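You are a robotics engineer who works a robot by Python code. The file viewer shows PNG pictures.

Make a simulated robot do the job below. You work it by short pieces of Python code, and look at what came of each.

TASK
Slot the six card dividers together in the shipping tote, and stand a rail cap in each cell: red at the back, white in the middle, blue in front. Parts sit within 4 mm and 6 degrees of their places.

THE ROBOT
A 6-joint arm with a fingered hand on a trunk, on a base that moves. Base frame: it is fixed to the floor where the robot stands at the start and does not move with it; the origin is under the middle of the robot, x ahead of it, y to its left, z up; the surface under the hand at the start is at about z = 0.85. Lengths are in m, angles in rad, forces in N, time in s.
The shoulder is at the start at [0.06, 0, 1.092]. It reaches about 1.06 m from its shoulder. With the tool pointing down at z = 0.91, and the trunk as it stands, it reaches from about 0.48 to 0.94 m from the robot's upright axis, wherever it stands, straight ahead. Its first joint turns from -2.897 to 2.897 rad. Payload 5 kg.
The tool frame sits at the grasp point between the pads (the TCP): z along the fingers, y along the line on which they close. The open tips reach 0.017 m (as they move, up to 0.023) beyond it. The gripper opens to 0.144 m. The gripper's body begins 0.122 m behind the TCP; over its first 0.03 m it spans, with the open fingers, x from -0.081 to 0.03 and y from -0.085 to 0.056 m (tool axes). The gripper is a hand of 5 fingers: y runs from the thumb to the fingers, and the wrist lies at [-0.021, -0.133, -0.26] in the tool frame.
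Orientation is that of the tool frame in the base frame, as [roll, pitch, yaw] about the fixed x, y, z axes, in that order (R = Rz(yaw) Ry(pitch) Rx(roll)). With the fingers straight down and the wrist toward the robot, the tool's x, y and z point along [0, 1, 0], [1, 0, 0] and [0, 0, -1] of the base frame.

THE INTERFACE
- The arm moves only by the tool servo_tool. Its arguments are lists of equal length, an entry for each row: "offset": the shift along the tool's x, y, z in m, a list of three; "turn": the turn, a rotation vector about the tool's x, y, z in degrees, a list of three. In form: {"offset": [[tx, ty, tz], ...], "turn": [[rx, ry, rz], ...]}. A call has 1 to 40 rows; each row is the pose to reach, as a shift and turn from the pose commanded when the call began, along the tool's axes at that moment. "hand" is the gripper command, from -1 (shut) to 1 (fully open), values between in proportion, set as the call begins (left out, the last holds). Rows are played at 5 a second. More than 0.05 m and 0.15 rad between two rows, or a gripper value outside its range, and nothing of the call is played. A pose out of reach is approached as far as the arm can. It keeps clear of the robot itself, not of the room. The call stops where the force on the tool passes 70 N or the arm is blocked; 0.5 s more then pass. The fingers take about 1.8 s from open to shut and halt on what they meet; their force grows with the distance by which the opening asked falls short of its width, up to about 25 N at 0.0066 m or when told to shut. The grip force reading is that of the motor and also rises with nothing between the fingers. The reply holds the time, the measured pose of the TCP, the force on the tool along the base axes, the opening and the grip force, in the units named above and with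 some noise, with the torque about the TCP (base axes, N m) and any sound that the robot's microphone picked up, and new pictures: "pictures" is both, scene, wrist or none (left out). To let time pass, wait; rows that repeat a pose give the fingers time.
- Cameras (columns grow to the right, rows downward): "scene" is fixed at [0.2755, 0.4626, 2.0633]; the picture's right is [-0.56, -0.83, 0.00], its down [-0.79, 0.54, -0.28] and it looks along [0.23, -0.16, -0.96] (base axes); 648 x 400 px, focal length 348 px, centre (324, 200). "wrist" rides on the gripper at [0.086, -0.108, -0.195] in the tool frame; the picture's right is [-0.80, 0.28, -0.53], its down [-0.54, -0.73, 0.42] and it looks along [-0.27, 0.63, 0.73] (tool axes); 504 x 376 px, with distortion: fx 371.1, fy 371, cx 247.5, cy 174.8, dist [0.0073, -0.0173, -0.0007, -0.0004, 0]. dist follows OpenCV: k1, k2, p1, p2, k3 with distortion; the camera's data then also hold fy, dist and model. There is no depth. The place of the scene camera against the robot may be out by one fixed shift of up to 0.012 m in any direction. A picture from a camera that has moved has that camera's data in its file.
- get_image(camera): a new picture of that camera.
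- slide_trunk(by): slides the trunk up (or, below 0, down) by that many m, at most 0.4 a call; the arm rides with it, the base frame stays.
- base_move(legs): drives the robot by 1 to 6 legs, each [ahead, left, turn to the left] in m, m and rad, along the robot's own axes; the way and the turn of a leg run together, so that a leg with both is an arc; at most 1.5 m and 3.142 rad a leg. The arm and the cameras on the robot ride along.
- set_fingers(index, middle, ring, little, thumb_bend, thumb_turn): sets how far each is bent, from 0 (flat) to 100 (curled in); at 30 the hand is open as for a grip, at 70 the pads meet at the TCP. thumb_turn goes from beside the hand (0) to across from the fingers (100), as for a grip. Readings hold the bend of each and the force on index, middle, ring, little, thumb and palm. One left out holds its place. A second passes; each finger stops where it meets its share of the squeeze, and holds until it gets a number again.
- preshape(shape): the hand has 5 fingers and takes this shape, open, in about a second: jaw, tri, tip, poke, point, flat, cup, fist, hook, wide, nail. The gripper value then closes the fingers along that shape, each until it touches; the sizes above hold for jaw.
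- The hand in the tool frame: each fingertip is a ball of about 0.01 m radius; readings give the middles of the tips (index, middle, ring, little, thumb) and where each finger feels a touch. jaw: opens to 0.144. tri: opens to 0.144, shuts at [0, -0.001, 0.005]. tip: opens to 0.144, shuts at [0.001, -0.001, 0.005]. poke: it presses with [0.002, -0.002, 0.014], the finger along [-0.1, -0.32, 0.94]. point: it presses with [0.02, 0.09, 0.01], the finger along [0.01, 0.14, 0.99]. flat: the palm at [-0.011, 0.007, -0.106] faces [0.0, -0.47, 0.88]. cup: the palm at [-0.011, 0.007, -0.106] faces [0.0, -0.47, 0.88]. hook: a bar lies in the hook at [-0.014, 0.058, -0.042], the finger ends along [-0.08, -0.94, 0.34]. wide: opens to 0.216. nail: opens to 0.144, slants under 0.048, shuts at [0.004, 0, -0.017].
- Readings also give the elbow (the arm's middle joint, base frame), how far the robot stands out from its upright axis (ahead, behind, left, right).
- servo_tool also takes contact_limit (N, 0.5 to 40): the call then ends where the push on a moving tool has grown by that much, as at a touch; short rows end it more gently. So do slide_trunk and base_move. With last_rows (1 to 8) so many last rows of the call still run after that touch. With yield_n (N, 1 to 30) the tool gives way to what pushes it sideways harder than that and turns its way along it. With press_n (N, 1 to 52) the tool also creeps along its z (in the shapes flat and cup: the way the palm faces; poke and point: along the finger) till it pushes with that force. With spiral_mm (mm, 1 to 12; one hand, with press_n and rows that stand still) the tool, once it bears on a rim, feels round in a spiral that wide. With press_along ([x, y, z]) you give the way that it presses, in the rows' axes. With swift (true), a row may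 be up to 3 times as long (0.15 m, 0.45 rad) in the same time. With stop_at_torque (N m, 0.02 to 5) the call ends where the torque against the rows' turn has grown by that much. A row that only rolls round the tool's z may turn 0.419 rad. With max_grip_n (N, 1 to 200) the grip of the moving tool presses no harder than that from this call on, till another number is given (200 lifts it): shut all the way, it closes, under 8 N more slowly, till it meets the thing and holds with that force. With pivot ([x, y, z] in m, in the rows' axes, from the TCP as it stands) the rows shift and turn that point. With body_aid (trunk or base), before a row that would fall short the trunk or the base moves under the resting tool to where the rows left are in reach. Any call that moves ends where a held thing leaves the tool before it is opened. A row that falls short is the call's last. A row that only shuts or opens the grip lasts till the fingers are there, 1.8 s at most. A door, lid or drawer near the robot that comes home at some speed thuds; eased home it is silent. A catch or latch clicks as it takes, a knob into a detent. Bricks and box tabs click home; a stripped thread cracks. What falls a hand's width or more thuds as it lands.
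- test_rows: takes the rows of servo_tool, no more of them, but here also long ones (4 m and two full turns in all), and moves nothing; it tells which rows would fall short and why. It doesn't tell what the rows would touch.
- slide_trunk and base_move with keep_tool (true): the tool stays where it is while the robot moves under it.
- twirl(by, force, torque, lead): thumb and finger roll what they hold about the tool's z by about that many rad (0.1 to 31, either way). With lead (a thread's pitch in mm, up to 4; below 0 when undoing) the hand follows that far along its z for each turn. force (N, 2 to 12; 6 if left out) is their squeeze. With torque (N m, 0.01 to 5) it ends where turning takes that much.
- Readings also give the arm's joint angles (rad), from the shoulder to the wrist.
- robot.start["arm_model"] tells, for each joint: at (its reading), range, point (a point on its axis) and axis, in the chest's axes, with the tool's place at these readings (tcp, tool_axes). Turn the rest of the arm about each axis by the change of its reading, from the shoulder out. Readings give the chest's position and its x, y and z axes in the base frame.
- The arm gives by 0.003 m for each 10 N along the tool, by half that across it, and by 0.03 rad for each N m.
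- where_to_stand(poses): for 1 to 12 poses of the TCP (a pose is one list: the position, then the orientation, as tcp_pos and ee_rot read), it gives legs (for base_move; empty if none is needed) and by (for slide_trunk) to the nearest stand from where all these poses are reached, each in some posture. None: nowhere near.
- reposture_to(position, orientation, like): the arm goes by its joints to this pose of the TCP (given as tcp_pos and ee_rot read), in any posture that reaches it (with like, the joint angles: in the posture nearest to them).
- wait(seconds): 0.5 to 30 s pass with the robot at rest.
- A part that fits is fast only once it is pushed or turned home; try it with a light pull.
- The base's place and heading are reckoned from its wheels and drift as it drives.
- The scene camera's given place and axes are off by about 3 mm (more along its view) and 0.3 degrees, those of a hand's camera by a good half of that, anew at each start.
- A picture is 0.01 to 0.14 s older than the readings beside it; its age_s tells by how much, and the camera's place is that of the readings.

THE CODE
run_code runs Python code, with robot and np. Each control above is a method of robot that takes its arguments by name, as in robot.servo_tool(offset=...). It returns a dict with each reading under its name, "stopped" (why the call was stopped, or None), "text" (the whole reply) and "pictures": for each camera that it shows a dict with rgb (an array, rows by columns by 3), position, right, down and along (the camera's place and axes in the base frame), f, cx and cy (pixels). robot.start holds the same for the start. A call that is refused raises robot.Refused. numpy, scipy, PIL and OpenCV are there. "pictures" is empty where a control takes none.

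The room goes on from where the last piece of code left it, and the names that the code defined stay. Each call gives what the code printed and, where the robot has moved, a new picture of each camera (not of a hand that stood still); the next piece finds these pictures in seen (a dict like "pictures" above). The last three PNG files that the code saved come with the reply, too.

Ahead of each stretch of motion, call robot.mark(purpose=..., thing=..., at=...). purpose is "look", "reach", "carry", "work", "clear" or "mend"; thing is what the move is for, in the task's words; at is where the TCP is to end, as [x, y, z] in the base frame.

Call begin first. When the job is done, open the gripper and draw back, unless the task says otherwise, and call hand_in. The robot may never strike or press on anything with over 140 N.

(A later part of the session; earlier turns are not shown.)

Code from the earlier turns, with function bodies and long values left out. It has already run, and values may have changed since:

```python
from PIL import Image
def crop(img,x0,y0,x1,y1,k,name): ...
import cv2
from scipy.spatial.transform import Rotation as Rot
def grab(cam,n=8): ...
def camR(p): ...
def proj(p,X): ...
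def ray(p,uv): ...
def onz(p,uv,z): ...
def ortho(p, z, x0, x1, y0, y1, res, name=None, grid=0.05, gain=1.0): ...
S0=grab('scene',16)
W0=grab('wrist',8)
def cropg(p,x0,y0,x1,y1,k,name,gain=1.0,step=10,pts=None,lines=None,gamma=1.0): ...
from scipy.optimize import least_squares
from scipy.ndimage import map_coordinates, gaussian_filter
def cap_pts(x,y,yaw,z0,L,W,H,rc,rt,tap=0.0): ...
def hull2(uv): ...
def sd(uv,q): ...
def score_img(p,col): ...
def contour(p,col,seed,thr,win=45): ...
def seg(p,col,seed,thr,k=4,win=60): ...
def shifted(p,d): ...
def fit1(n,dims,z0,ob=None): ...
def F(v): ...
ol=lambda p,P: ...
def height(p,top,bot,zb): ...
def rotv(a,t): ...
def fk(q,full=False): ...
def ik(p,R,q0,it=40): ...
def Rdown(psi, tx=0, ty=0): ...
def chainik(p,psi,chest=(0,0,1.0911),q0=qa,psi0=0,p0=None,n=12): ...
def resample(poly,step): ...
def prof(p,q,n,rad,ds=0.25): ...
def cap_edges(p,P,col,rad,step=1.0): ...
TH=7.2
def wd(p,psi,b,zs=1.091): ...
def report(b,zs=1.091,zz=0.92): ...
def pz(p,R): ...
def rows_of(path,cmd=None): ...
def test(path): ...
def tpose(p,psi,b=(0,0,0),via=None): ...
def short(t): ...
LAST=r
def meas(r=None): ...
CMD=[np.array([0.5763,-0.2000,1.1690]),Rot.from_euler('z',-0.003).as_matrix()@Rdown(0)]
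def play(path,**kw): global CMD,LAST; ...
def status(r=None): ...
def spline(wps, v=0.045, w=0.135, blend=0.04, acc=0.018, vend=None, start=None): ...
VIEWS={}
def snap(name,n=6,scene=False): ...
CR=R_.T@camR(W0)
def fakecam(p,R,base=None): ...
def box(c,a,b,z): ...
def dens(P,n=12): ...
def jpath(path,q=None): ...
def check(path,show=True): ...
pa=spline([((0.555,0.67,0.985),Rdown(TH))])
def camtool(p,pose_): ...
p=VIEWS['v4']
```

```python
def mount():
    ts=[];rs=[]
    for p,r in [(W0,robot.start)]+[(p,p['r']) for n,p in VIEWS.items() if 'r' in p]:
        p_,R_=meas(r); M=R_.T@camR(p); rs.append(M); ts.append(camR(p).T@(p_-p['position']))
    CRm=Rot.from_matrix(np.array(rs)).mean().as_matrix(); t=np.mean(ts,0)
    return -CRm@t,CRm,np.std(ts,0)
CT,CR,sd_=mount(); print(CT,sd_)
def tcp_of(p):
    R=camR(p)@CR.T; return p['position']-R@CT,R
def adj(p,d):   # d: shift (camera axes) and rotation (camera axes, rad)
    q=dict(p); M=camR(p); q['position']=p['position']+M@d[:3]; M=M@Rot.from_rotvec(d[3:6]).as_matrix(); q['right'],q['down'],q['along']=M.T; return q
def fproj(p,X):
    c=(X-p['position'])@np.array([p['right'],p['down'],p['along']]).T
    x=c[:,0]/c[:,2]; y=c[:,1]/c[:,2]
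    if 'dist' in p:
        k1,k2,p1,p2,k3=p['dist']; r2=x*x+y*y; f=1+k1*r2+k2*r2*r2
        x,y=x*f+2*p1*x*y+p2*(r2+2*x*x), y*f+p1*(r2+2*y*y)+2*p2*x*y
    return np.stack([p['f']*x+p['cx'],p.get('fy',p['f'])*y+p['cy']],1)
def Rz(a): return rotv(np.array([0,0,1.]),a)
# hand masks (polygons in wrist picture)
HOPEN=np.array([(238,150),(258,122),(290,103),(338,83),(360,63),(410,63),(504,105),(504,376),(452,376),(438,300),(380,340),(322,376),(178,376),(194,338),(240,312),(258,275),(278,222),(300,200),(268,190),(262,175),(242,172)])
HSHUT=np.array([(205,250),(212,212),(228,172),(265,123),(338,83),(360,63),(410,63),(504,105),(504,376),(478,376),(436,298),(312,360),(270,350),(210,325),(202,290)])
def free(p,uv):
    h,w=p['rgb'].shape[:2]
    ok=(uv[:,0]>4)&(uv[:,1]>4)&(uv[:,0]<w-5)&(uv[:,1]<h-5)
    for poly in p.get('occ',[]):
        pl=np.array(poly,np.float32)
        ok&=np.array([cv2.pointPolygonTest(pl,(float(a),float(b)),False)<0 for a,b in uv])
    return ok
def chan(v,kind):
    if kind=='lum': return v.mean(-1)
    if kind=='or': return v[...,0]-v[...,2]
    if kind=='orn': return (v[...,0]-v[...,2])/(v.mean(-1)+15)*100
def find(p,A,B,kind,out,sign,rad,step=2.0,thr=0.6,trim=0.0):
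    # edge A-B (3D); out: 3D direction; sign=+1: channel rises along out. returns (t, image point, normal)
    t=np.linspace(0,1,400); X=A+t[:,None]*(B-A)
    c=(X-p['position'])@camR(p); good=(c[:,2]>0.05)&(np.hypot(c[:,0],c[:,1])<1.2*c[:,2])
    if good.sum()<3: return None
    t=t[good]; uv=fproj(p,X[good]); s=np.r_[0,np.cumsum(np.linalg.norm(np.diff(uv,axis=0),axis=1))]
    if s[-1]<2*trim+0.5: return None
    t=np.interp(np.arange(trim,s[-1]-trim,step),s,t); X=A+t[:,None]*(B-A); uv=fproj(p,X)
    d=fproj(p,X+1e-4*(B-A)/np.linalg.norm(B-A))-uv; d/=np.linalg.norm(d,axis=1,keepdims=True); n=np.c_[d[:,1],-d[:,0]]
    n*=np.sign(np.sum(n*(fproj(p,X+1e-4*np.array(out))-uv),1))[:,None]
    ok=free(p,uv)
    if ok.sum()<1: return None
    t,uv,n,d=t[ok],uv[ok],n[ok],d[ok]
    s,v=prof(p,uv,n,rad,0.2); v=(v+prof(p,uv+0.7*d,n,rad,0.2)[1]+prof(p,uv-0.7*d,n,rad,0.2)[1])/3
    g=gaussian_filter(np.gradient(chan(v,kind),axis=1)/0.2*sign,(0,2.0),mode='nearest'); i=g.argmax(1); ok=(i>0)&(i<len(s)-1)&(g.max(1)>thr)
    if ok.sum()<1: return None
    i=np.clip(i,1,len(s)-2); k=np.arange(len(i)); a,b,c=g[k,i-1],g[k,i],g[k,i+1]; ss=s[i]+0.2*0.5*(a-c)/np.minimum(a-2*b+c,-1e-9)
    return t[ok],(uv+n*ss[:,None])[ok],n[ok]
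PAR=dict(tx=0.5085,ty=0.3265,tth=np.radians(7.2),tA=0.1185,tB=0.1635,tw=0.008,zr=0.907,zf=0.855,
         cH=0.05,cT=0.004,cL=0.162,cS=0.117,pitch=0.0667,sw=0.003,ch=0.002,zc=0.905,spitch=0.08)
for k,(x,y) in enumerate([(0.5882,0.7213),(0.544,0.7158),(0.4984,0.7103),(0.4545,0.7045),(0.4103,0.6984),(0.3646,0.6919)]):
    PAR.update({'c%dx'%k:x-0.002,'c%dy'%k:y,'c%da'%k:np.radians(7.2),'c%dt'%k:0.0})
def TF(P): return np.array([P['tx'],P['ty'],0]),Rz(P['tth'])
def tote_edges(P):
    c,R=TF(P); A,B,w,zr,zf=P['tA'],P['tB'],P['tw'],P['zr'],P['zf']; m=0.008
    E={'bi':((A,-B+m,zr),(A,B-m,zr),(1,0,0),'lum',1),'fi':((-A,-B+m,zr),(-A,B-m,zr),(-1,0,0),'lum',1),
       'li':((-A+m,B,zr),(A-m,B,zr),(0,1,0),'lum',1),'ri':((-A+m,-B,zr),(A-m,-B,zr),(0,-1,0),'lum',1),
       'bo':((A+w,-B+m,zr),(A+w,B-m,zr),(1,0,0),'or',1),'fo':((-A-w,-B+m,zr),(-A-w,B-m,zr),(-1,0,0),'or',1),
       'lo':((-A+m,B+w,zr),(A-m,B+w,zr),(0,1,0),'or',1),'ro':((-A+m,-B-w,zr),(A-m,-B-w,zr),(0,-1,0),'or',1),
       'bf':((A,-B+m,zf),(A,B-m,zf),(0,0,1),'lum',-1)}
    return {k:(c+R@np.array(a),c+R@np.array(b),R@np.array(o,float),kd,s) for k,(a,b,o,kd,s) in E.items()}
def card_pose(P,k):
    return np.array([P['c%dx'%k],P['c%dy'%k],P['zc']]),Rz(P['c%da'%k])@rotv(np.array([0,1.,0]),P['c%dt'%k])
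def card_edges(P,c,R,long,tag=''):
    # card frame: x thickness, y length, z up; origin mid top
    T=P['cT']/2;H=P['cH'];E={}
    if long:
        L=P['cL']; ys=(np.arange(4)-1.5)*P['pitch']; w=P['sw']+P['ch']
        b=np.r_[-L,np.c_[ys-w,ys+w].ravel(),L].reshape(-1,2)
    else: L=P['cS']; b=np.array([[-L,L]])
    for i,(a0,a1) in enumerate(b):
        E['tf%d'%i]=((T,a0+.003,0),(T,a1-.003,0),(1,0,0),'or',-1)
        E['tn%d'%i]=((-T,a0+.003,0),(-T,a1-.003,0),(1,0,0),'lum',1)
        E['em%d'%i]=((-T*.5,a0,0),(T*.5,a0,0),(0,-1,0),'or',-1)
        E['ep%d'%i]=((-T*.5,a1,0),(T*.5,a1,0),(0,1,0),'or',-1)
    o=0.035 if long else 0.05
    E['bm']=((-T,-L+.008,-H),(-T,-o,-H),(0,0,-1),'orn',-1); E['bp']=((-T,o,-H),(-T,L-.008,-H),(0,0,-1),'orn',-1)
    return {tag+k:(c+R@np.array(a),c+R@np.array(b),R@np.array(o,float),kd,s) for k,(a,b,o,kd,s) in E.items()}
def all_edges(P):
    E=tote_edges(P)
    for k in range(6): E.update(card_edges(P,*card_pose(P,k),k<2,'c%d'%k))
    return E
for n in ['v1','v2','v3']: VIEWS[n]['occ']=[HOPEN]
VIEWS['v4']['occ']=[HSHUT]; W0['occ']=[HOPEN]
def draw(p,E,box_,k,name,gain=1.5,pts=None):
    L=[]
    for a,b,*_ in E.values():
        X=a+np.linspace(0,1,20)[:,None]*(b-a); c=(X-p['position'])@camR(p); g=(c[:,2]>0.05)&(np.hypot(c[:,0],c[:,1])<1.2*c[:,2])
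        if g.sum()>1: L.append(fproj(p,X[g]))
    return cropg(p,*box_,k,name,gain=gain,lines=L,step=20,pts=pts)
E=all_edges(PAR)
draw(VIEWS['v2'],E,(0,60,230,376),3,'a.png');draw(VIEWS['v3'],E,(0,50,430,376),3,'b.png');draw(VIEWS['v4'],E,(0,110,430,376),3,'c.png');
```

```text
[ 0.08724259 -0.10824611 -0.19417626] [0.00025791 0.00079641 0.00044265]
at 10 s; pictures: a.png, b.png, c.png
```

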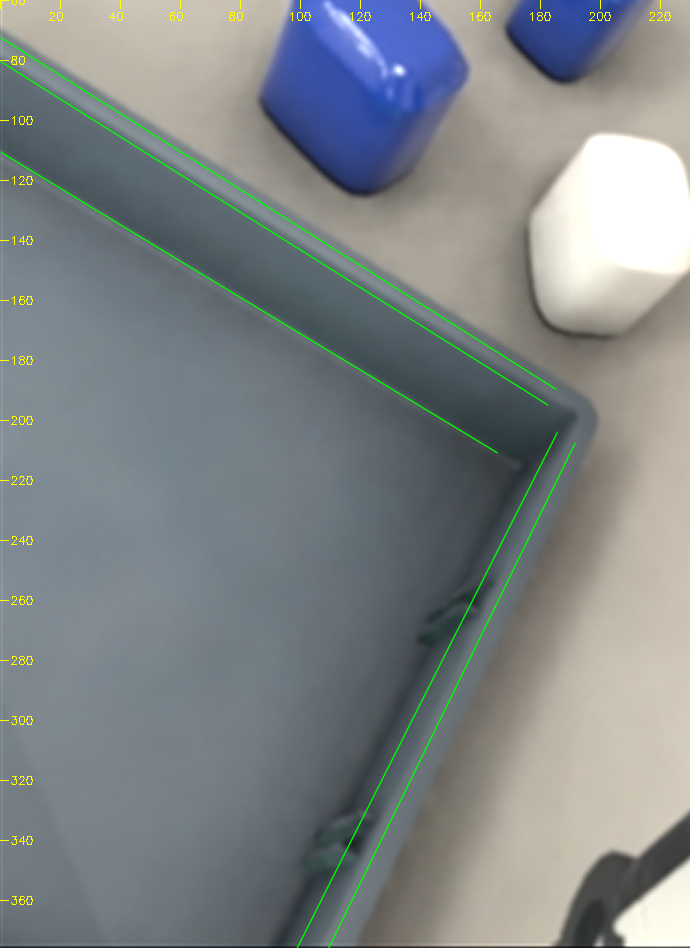

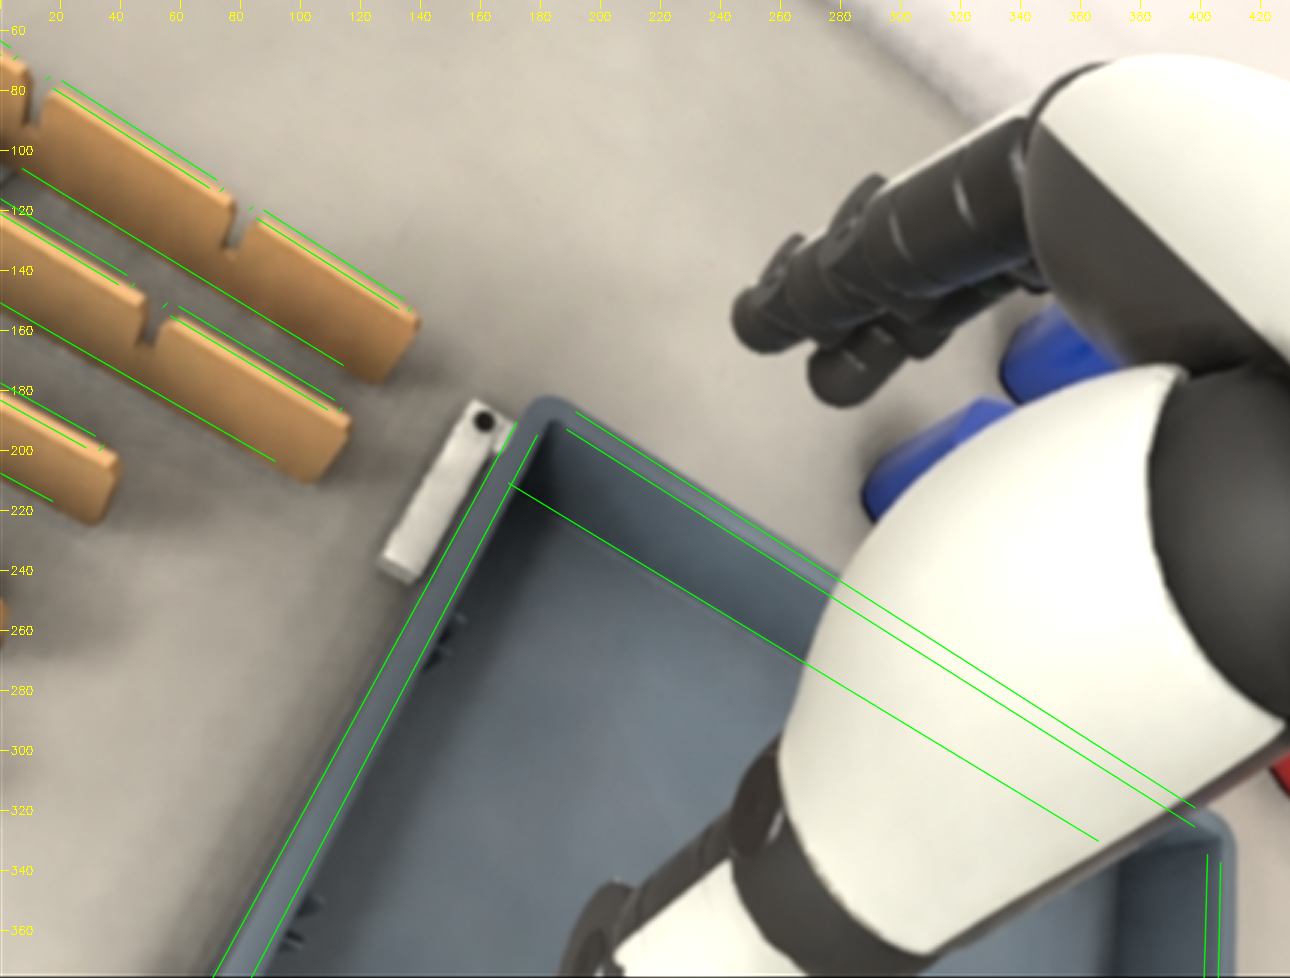

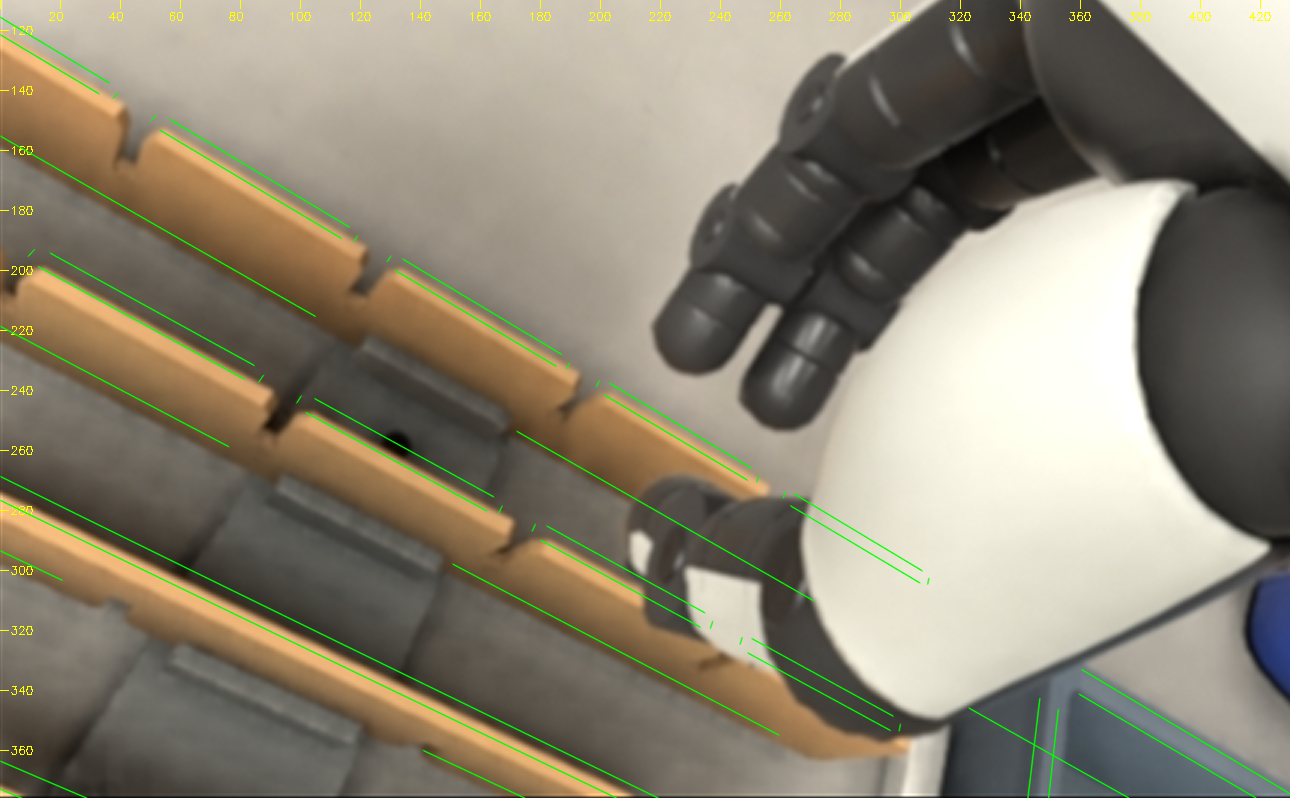

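```python
for k in range(6): PAR['c%dx'%k]-=0.0025; PAR['c%dy'%k]-=0.004
PAR['ty']-=0.004; PAR['tx']+=0.0005
def blob(p,uv,r=5):
    f=p['rgbf'].mean(2); x,y=int(round(uv[0])),int(round(uv[1])); w=f[y-r:y+r+1,x-r:x+r+1]
    m=np.clip((np.median(w[[0,-1]])+w.min())/2*1.1-w,0,None); yy,xx=np.mgrid[y-r:y+r+1,x-r:x+r+1]; m=m*(np.hypot(xx-uv[0],yy-uv[1])<r)
    return np.array([(m*xx).sum(),(m*yy).sum()])/m.sum()
PTS=[('s1','S0',blob(S0,(254.7,225.3),2)),('s1','v3',blob(VIEWS['v3'],(161.3,190.3),5)),('s2','S0',blob(S0,(213.6,270.3),2)),('s2','v4',np.array([132.2,258.3]))]
print(PTS)
PAR.update(s1x=0.607,s1y=0.517,s1z=0.87,s2x=0.562,s2y=0.713,s2z=0.857)
CAM={'S0':S0}; CAM.update({n:VIEWS[n] for n in ['v2','v3','v4']})
for i in range(6): PAR['m%d'%i]=0; PAR['S%d'%i]=0
d=camR(S0).T@np.array([-0.002,-0.004,0]); PAR.update(S0=d[0],S1=d[1],S2=d[2])
def cam(P,n,p=None):
    p=p or CAM[n]
    if 'dist' in p: return adj(p,np.array([P['m%d'%i]+P.get('%s_%d'%(n,i),0) for i in range(6)]))
    return adj(p,np.array([P['S%d'%i] for i in range(6)]))
def use(n,k):
    if n=='S0':
        if k[0]=='c': return k[2:4] in('tf',) or (k[2:4] in('em','ep'))  and False
        return True
    if k[0]=='c': return n!='v2'
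    return {'v2':k in('bi','bo','ri','ro','bf'),'v3':k in('bi','bo','li','lo','ri','ro','bf'),'v4':k in('bi','bo','li')}[n]
def detect(P,edges,use,cams,rad):
    E=edges(P); O=[]
    for n in cams:
        p=cam(P,n)
        for k,(a,b,o,kd,s) in E.items():
            if not use(n,k): continue
            f=find(p,a,b,kd,o,s,rad*(1 if 'dist' in p else 0.5),step=3.0 if np.linalg.norm(a-b)>0.01 else 1.0)
            if f is not None: O.append((n,k)+f)
    return O
def solve(P,edges,O,keys,prior,extra=None,wsc=1.0):
    sc=np.array([0.003 if (k[-1] in 'at' and k[0]=='c') or k=='tth' else 0.001 for k in keys])
    def F(v,split=False):
        Q=dict(P); Q.update(zip(keys,v)); E=edges(Q); C={n:cam(Q,n) for n in {o[0] for o in O}}; out=[]
        for n,k,t,e,nn in O:
            a,b=E[k][:2]; out.append(np.sum((fproj(C[n],a+t[:,None]*(b-a))-e)*nn,1)/0.3*min(1,np.sqrt(8/len(t)))*(1 if 'dist' in C[n] else wsc))
        if split: return out
        out.append(np.array([(Q[k]-m)/s for k,(m,s) in prior.items() if k in keys]))
        if extra: out.append(extra(Q))
        return np.concatenate(out)
    r=least_squares(F,[P[k] for k in keys],x_scale=sc,loss='soft_l1',f_scale=1.5,diff_step=None)
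    Q=dict(P); Q.update(zip(keys,r.x))
    cov=np.linalg.pinv((r.jac*sc).T@(r.jac*sc)); sdv=dict(zip(keys,np.sqrt(np.diag(cov))*sc))
    res=[(o[0],o[1],len(o[2]),x*0.3/min(1,np.sqrt(8/len(x)))) for o,x in zip(O,F(r.x,True))]
    return Q,sdv,res
TIP=np.array(VIEWS['v4']['r']['fingertips'])[:2]; TIPUV=np.array([(232.0,220.6),(261.3,239.2)])
def extra(Q):
    out=[(fproj(cam(Q,n),np.array([[Q[s+'x'],Q[s+'y'],Q[s+'z']]]))[0]-uv)/0.3 for s,n,uv in PTS]
    p_,R_=tcp_of(VIEWS['v4']); out.append(((fproj(cam(Q,'x',VIEWS['v4']),p_+TIP@R_.T)-TIPUV)/1.5).ravel())
    return np.concatenate(out)
prior={'m%d'%i:(0,0.0017 if i<3 else 0.003) for i in range(6)}; prior.update({'S%d'%i:(0,0.007 if i<3 else 0.005) for i in range(6)})
for n in ['v2','v3','v4']:
    for i in range(6): PAR['%s_%d'%(n,i)]=0; prior['%s_%d'%(n,i)]=(0,0.0003 if i<3 else 0.0007)
for k in range(6):
    prior['c%dt'%k]=(0,0.03); prior['c%dy'%k]=(PAR['c%dy'%k],0.003)
prior.update(cS=(0.117,0.0007),cL=(0.162,0.0007),tA=(0.1185,0.003))
keys=[k for k in PAR if k not in('sw','spitch')]
for rad in (4,2.5,1.8):
    O=detect(PAR,all_edges,use,CAM,rad); PAR,SD,res=solve(PAR,all_edges,O,keys,prior,extra,wsc=1.5)
def show(P,SD,keys=None):
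    print(', '.join('%s %.2f±%.2f'%(k,*((np.degrees(P[k]),np.degrees(SD[k])) if (k[-1] in 'at' and k[0]=='c') or k=='tth' else (P[k]*1e3,SD[k]*1e3))) for k in (keys or SD)))
show(PAR,SD)
print(' '.join('%s/%s(%d)%.2f|%.2f'%(a,b,c,np.median(d),np.std(d)) for a,b,c,d in res))
E=all_edges(PAR)
draw(cam(PAR,'S0'),E,(150,150,390,355),5,'a.png');draw(cam(PAR,'v3'),E,(0,50,430,376),3,'b.png');draw(cam(PAR,'v4'),E,(0,110,430,376),3,'c.png');
```

```text
[('s1', 'S0', array([254.7254205 , 225.29941288])), ('s1', 'v3', array([161.43010158, 190.47094333])), ('s2', 'S0', array([213.48209686, 270.50931612])), ('s2', 'v4', array([132.2, 258.3]))]
tx 506.68±1.18, ty 323.42±0.79, tth 7.55±0.08, tA 120.66±0.22, tB 165.15±0.21, tw 9.05±0.07, zr 911.11±1.46, zf 856.03±1.54, cH 48.93±0.60, cT 4.34±0.04, cL 162.27±0.24, cS 117.06±0.69, pitch 66.88±0.11, ch 1.25±0.05, zc 905.79±1.44, c0x 584.05±1.17, c0y 717.15±0.78, c0a 7.57±0.08, c0t -0.34±0.37, c1x 539.34±1.15, c1y 711.31±0.77, c1a 7.56±0.08, c1t -0.38±0.28, c2x 494.63±1.14, c2y 705.23±0.99, c2a 7.55±0.08, c2t -0.46±0.21, c3x 449.58±1.22, c3y 700.50±3.00, c3a 7.68±0.21, c3t 0.00±1.72, c4x 405.05±1.23, c4y 694.40±3.00, c4a 7.77±0.21, c4t -0.00±1.72, c5x 360.38±1.24, c5y 687.90±3.00, c5a 7.76±0.21, c5t 0.00±1.72, s1x 616.34±2.41, s1y 517.27±0.84, s1z 864.12±3.88, s2x 560.38±1.78, s2y 714.15±0.86, s2z 862.21±3.80, m0 0.12±0.73, S0 13.52±4.59, m1 0.19±0.81, S1 8.49±4.50, m2 -0.02±1.60, S2 1.29±2.08, m3 1.27±2.07, S3 7.28±3.69, m4 0.44±1.58, S4 -6.84±3.78, m5 -0.48±1.05, S5 -5.44±1.44, v2_0 -0.01±0.29, v2_1 0.05±0.29, v2_2 0.02±0.30, v2_3 -0.27±0.69, v2_4 0.17±0.67, v2_5 0.40±0.67, v3_0 -0.03±0.25, v3_1 -0.19±0.28, v3_2 -0.28±0.32, v3_3 0.83±0.73, v3_4 -0.25±0.59, v3_5 -0.33±0.54, v4_0 0.03±0.28, v4_1 0.10±0.29, v4_2 0.25±0.32, v4_3 -0.29±0.68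, v4_4 0.09±0.65, v4_5 -0.08±0.56
S0/bi(30)-0.06|0.14 S0/fi(32)-0.01|0.12 S0/li(23)-0.22|0.19 S0/ri(22)-0.04|0.14 S0/bo(30)0.13|0.17 S0/fo(32)-0.04|0.15 S0/lo(23)0.12|0.11 S0/ro(22)-0.03|0.12 S0/bf(28)0.25|0.20 S0/c0tf0(6)-0.12|0.11 S0/c0tf1(6)-0.11|0.07 S0/c0tf2(6)-0.07|0.14 S0/c0tf3(6)0.04|0.08 S0/c0tf4(6)0.12|0.11 S0/c1tf0(6)-0.10|0.16 S0/c1tf1(6)-0.23|0.08 S0/c1tf2(6)-0.16|0.22 S0/c1tf3(6)-0.01|0.18 S0/c1tf4(6)0.26|0.20 S0/c2tf0(25)-0.13|0.19 S0/c3tf0(26)0.04|0.15 S0/c4tf0(26)-0.01|0.13 S0/c5tf0(26)0.01|0.13 v2/bi(72)0.03|0.08 v2/ri(58)0.11|0.41 v2/bo(74)-0.04|0.14 v2/ro(60)-0.11|0.16 v2/bf(64)-0.00|0.06 v3/bi(32)0.03|0.10 v3/li(66)0.00|0.25 v3/ri(12)0.10|0.07 v3/bo(31)0.05|0.14 v3/lo(68)0.05|0.29 v3/ro(11)-0.14|0.09 v3/bf(35)-0.08|0.12 v3/c0tf0(19)0.03|0.05 v3/c0tn0(20)0.01|0.05 v3/c0em0(2)-0.02|0.10 v3/c0ep0(2)0.17|0.17 v3/c0tf1(22)0.06|0.06 v3/c0tn1(22)-0.04|0.06 v3/c0em1(2)-0.35|0.48 v3/c0ep1(3)0.49|0.11 v3/c0tf2(2)0.03|0.04 v3/c0em2(3)0.22|0.14 v3/c0bm(42)-0.05|0.09 v3/c1tf0(21)-0.07|0.05 v3/c1tn0(21)0.04|0.03 v3/c1em0(3)-0.05|0.22 v3/c1ep0(3)0.03|0.35 v3/c1tf1(17)-0.03|0.05 v3/c1tn1(16)0.05|0.06 v3/c1em1(3)0.38|0.20 v3/c1bm(35)0.01|0.14 v3/c2tf0(13)-0.05|0.06 v3/c2tn0(11)-0.02|0.09 v3/c2em0(3)-0.05|0.08 v3/c2bm(7)-0.01|0.08 v4/bi(19)-0.14|0.08 v4/li(8)-0.04|0.09 v4/bo(25)0.01|0.11 v4/c0tf1(1)0.25|0.00 v4/c0tn1(1)-0.01|0.00 v4/c0ep1(1)-0.65|0.00 v4/c0tf2(22)0.03|0.06 v4/c0tn2(22)-0.05|0.06 v4/c0em2(3)0.05|0.04 v4/c0ep2(2)-0.65|0.34 v4/c0tf3(25)0.03|0.06 v4/c0tn3(25)-0.07|0.06 v4/c0em3(3)-0.20|0.37 v4/c0ep3(3)0.20|0.24 v4/c0tf4(14)0.10|0.05 v4/c0tn4(12)-0.10|0.04 v4/c0em4(3)0.16|0.20 v4/c0bm(11)0.00|0.06 v4/c0bp(40)0.06|0.08 v4/c1tn0(1)0.22|0.00 v4/c1em0(1)0.15|0.00 v4/c1tf1(8)0.10|0.06 v4/c1tn1(9)0.05|0.03 v4/c1ep1(1)-0.02|0.00 v4/c1tf2(24)-0.08|0.11 v4/c1tn2(24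)0.02|0.06 v4/c1em2(3)-0.35|0.08 v4/c1ep2(1)-0.17|0.00 v4/c1tf3(27)0.00|0.05 v4/c1tn3(28)0.02|0.05 v4/c1em3(4)-0.11|0.17 v4/c1ep3(4)-0.13|0.32 v4/c1bm(42)-0.02|0.12 v4/c1bp(28)0.05|0.09 v4/c2tf0(73)0.01|0.07 v4/c2tn0(67)0.03|0.09 v4/c2bm(5)-0.14|0.13 v4/c2bp(8)0.02|0.12
at 10 s; pictures: a.png, b.png, c.png
```

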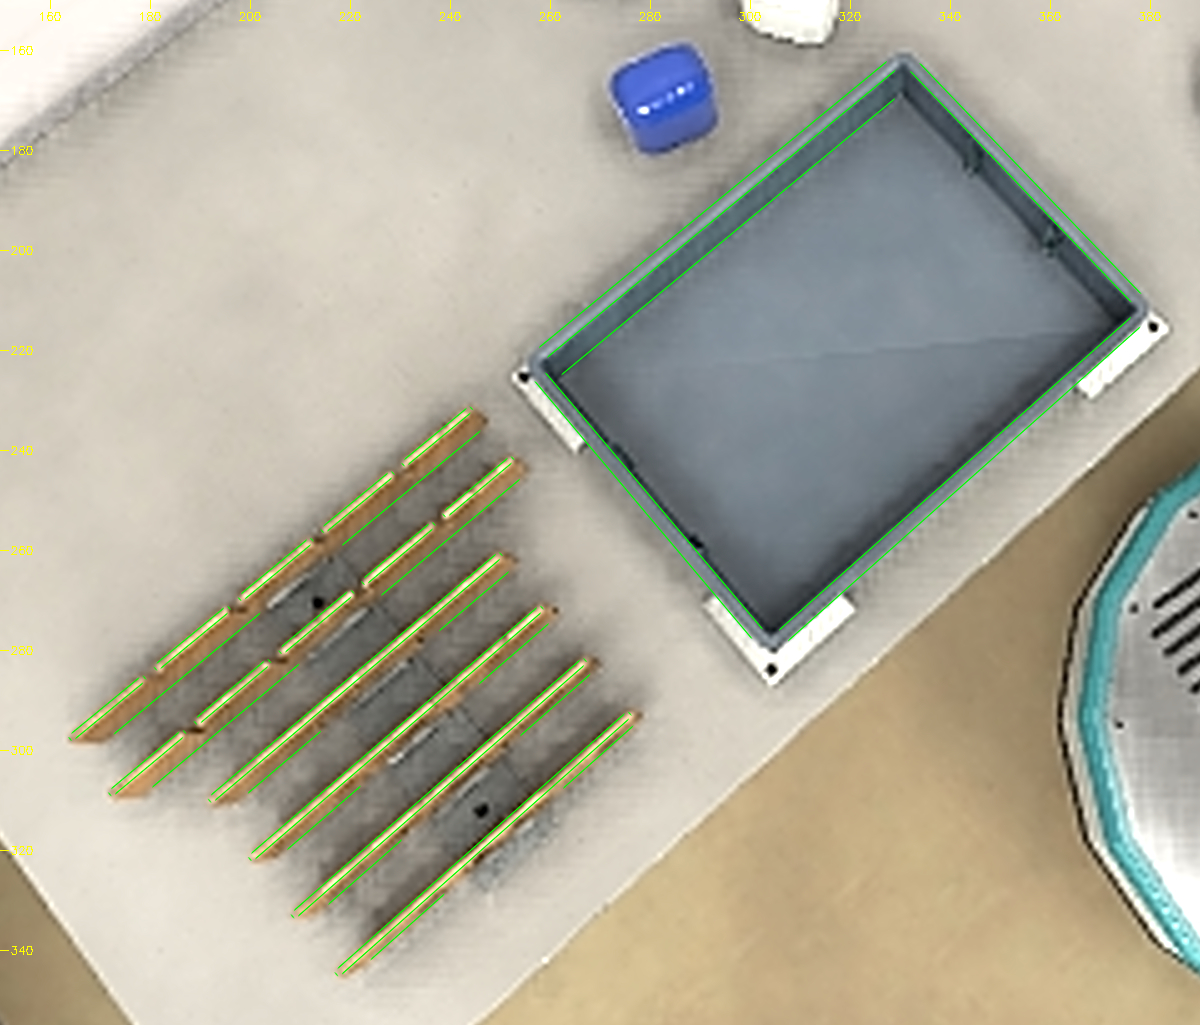

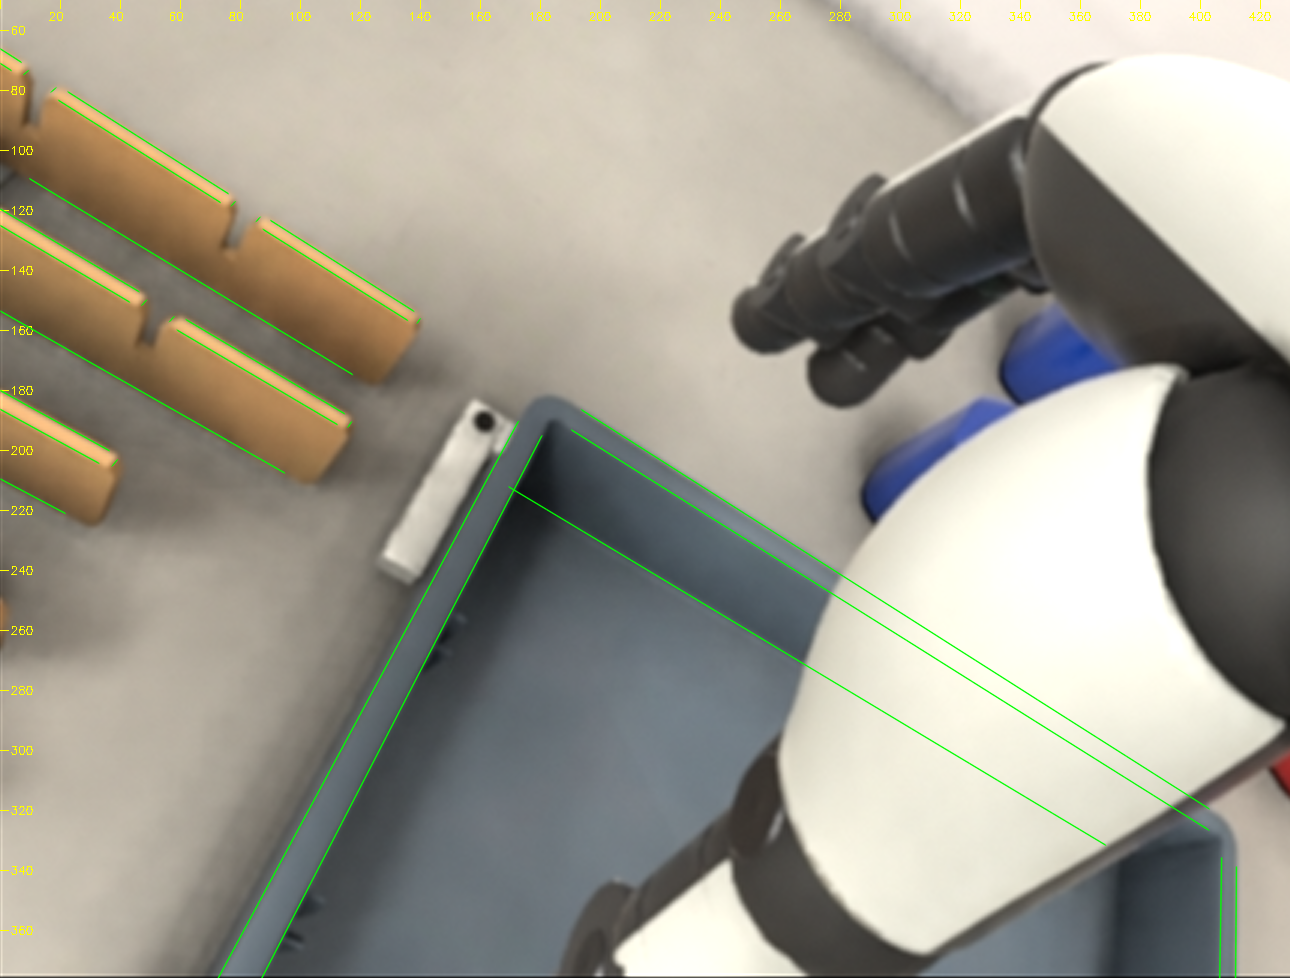

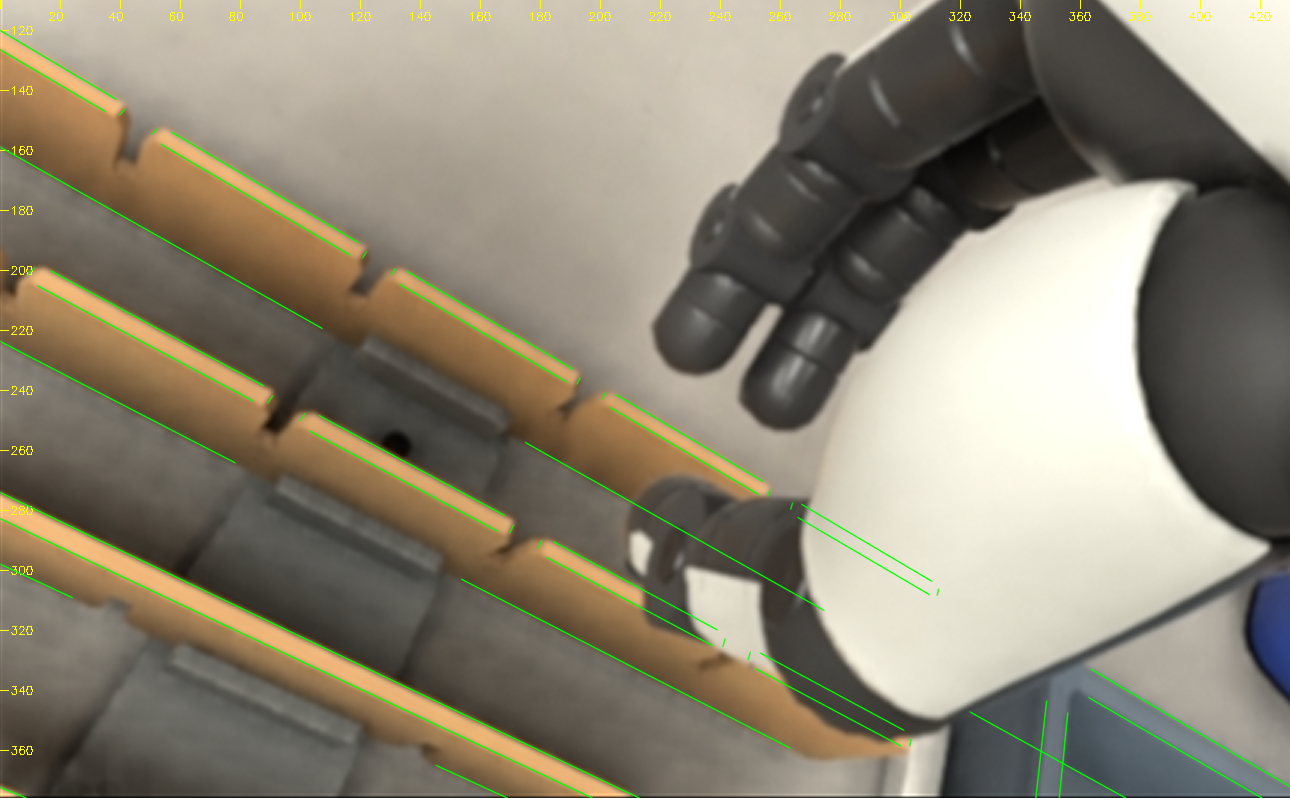

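```python
def plane(p,o,u,v,ur,vr,res,gain=1.5,tick=0.01):
    us=np.arange(ur[0],ur[1],res); vs=np.arange(vr[1],vr[0],-res); U,V=np.meshgrid(us,vs)
    X=o+U.reshape(-1,1)*u+V.reshape(-1,1)*v; uv=fproj(p,X).reshape(U.shape+(2,)).astype(np.float32)
    im=np.clip(cv2.remap(p['rgbf'].astype(np.float32),uv[...,0],uv[...,1],cv2.INTER_CUBIC)*gain,0,255).astype(np.uint8)
    for a in np.arange(np.ceil(ur[0]/tick)*tick,ur[1],tick):
        c=int(round((a-ur[0])/res)); cv2.line(im,(c,0),(c,6),(255,255,0),1); cv2.putText(im,'%d'%round(a*1e3),(c-10,18),0,0.35,(255,255,0),1)
        for b in np.arange(np.ceil(vr[0]/tick)*tick,vr[1],tick):
            r_=int(round((vr[1]-b)/res)); cv2.circle(im,(c,r_),1,(255,255,0),-1)
    for b in np.arange(np.ceil(vr[0]/tick)*tick,vr[1],tick):
        r_=int(round((vr[1]-b)/res)); cv2.putText(im,'%d'%round(b*1e3),(2,r_+4),0,0.35,(255,255,0),1)
    return im
c,R=TF(PAR); EX,EY,EZ=R.T
a=plane(cam(PAR,'v2'),c-EY*(PAR['tB']-0.007)+EZ*PAR['zf'],EX,EZ,(-0.07,0.07),(-0.012,0.065),0.00015,gain=2.4)
b=plane(cam(PAR,'v2'),c-EY*(PAR['tB'])+EZ*PAR['zf'],EX,EZ,(-0.07,0.07),(-0.012,0.065),0.00015,gain=2.4)
Image.fromarray(np.vstack([a,b])).save('a.png')
ims=[plane(cam(PAR,'v3'),c+EZ*(PAR['zf']+h),EX,EY,(-0.07,0.07),(0.145,0.18),0.00015,gain=2.4) for h in (0.035,0.04,0.045)]
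Image.fromarray(np.vstack(ims)).save('b.png')
o,Rc=card_pose(PAR,0); o2,Rc2=card_pose(PAR,2)
ims=[plane(cam(PAR,'v3'),o-Rc[:,0]*0.002,-Rc[:,1],Rc[:,2],(0.02,0.175),(-0.056,0.01),0.00015),plane(cam(PAR,'v4'),o-Rc[:,0]*0.002,-Rc[:,1],Rc[:,2],(-0.11,0.045),(-0.056,0.01),0.00015),
     plane(cam(PAR,'v4'),o2-Rc[:,0]*0.002,-Rc[:,1],Rc[:,2],(-0.07,0.085),(-0.056,0.01),0.00015)]
w=min(i.shape[1] for i in ims); Image.fromarray(np.vstack([i[:,:w] for i in ims])).save('c.png')
```

```text
at 10 s; pictures: a.png, b.png, c.png
```

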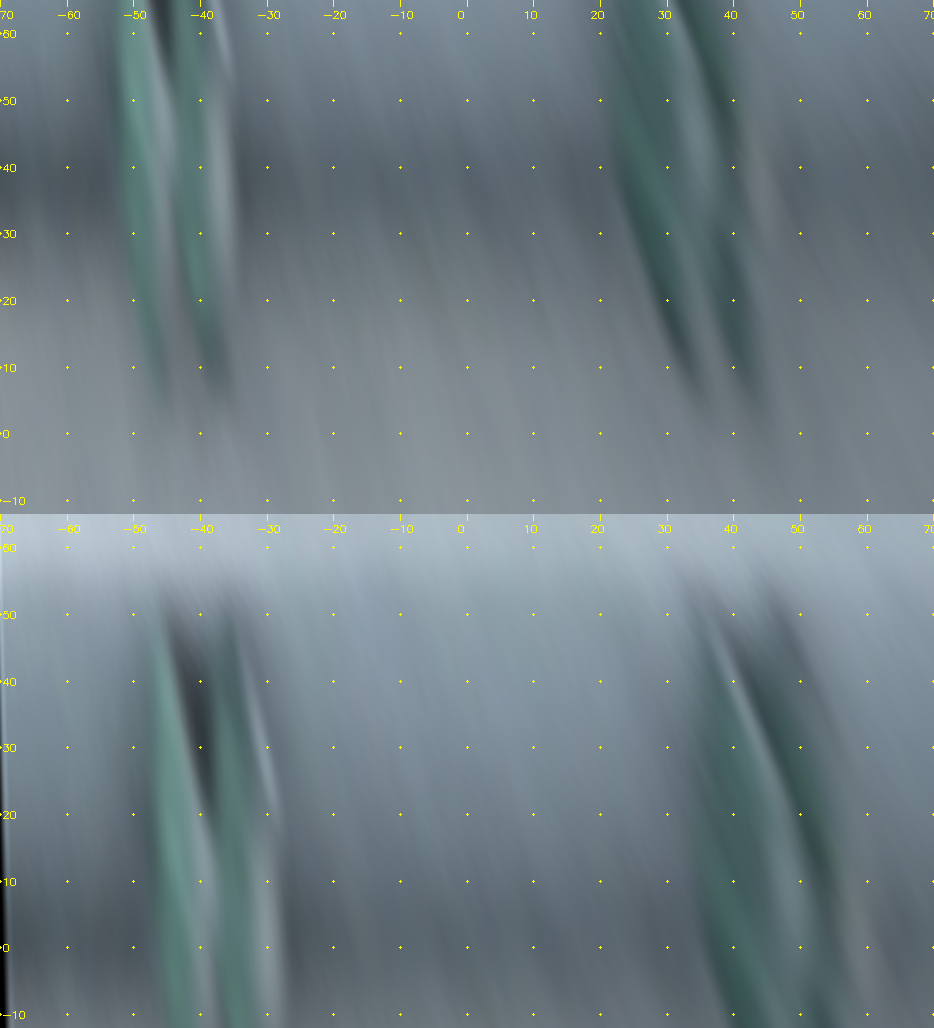

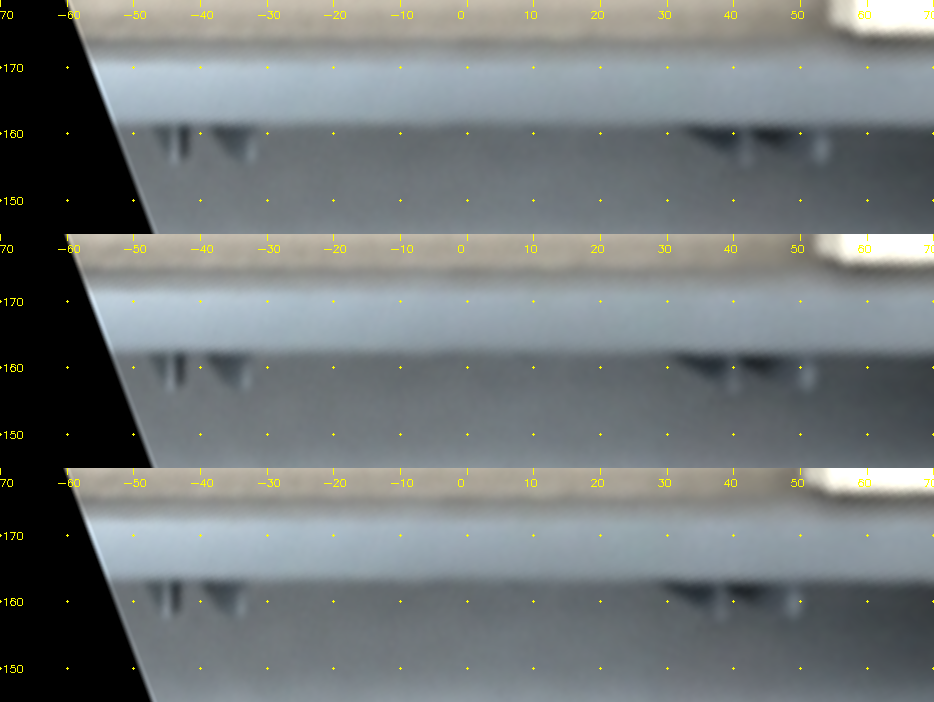

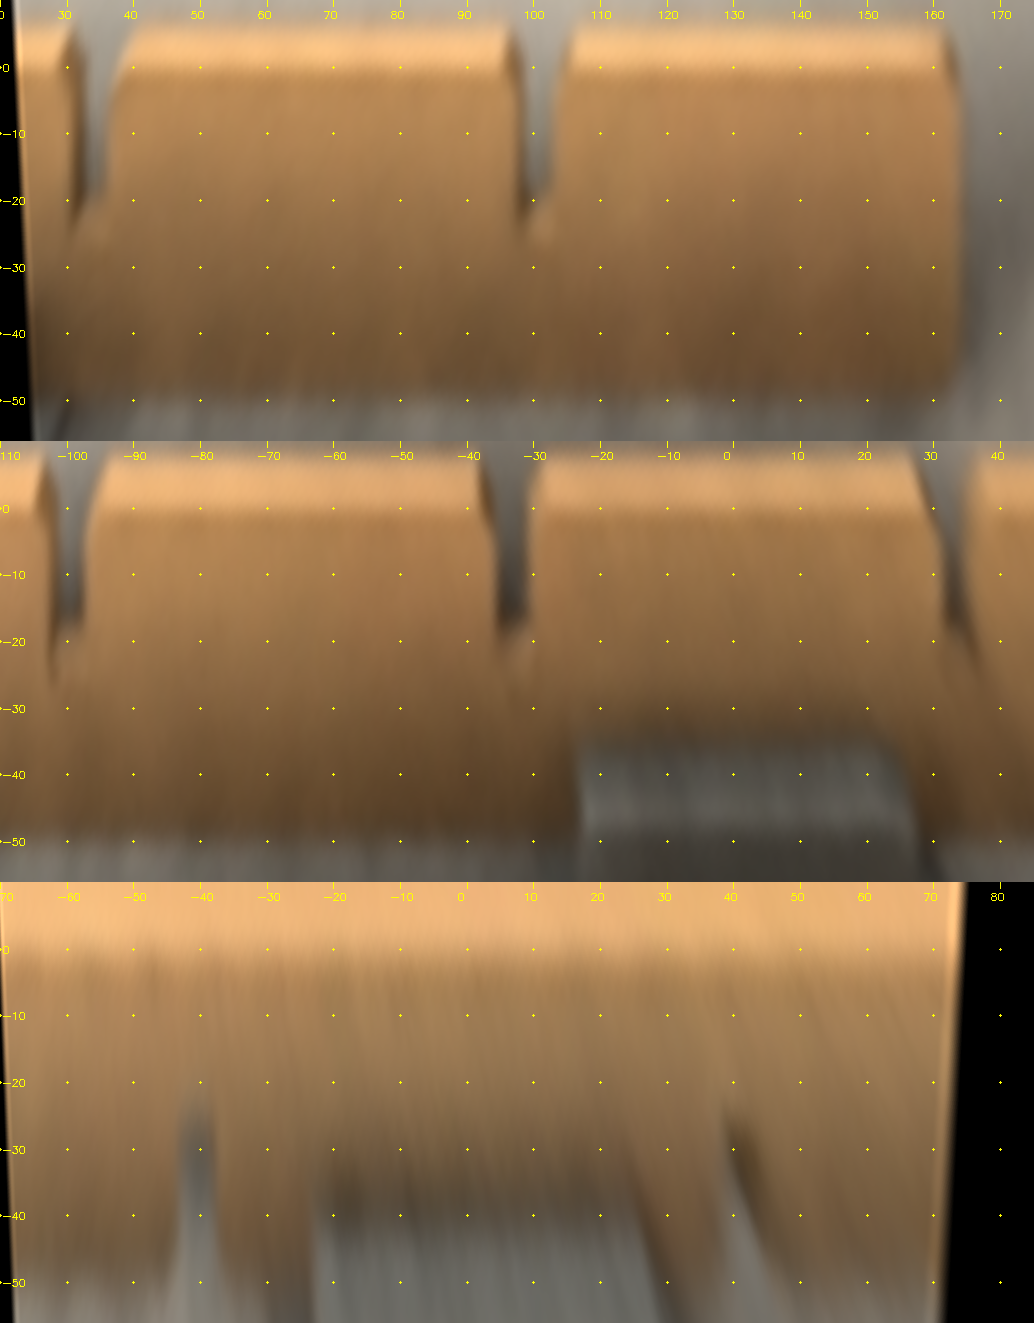

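```python
TH=np.degrees(PAR['tth'])
def actual():
    p=robot.get_image(camera='wrist')['pictures']['wrist']; return tcp_of(p)
def err(goal,act=None):
    p,R=act or actual(); return p-goal[0],Rot.from_matrix(R@goal[1].T).as_rotvec()
def perr(goal,lab=''):
    e,w=err(goal); print(lab,'err (tote axes) mm',(np.array([EX,EY,EZ])@e*1e3).round(2),'deg',np.degrees(np.array([EX,EY,EZ])@w).round(2)); return e,w
def comp(goal,e,w,g=1.0): return goal[0]-g*e,Rot.from_rotvec(-g*w).as_matrix()@goal[1]
def hv(op): return op/0.072-1
perr(CMD,'now')
G=(np.array([PAR['c0x'],PAR['c0y'],0.897])+0.0007*EX,Rdown(TH))
up=lambda g,h:(g[0]+[0,0,h],g[1])
pa=spline([up(G,0.055),up(G,0.03)],blend=0.04,vend=0.01)
if check(pa):
    play(pa,hand=hv(0.02)); status(); e,w=perr(CMD); print(LAST['fingertips']); p=snap('v5'); p['occ']=[HSHUT]
    draw(cam(PAR,'v5',p),all_edges(PAR),(0,100,400,376),3,'a.png')
```

```text
now err (tote axes) mm [-0.92  1.36 -0.22] deg [0.19 0.13 0.01]
rows 5 ok | min [-1.17  0.76  0.86 -0.98  1.2   0.93] max [-1.16  0.97  1.1  -0.98  1.24  0.99  0.  ] step [0.01 0.1  0.13 0.   0.03 0.04]
t 11.6 tcp [0.5863 0.717  0.9263] err mm [ 1.6 -0.2 -0.7] deg [0.11 0.05 0.19] F [-0.3, 0.3, -0.6] T [-0.02, 0.01, -0.01] open 0.0202 ff [0.0, 0.0, 0.0, 0.0, 0.0, 0.0] q [-1.157, 0.963, 0.0, 0.88, -0.972, 1.204, 0.956] ch 1.0915
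 err (tote axes) mm [ 1.64 -0.82 -0.65] deg [0.12 0.21 0.04]
[[0.0131, 0.0204, 0.0054], [-0.0125, 0.0203, 0.0064], [-0.0349, -0.0105, -0.0797], [-0.0524, -0.012, -0.0882], [-0.0001, -0.021, 0.0054]]
at 12 s; pictures: scene, wrist, a.png
```

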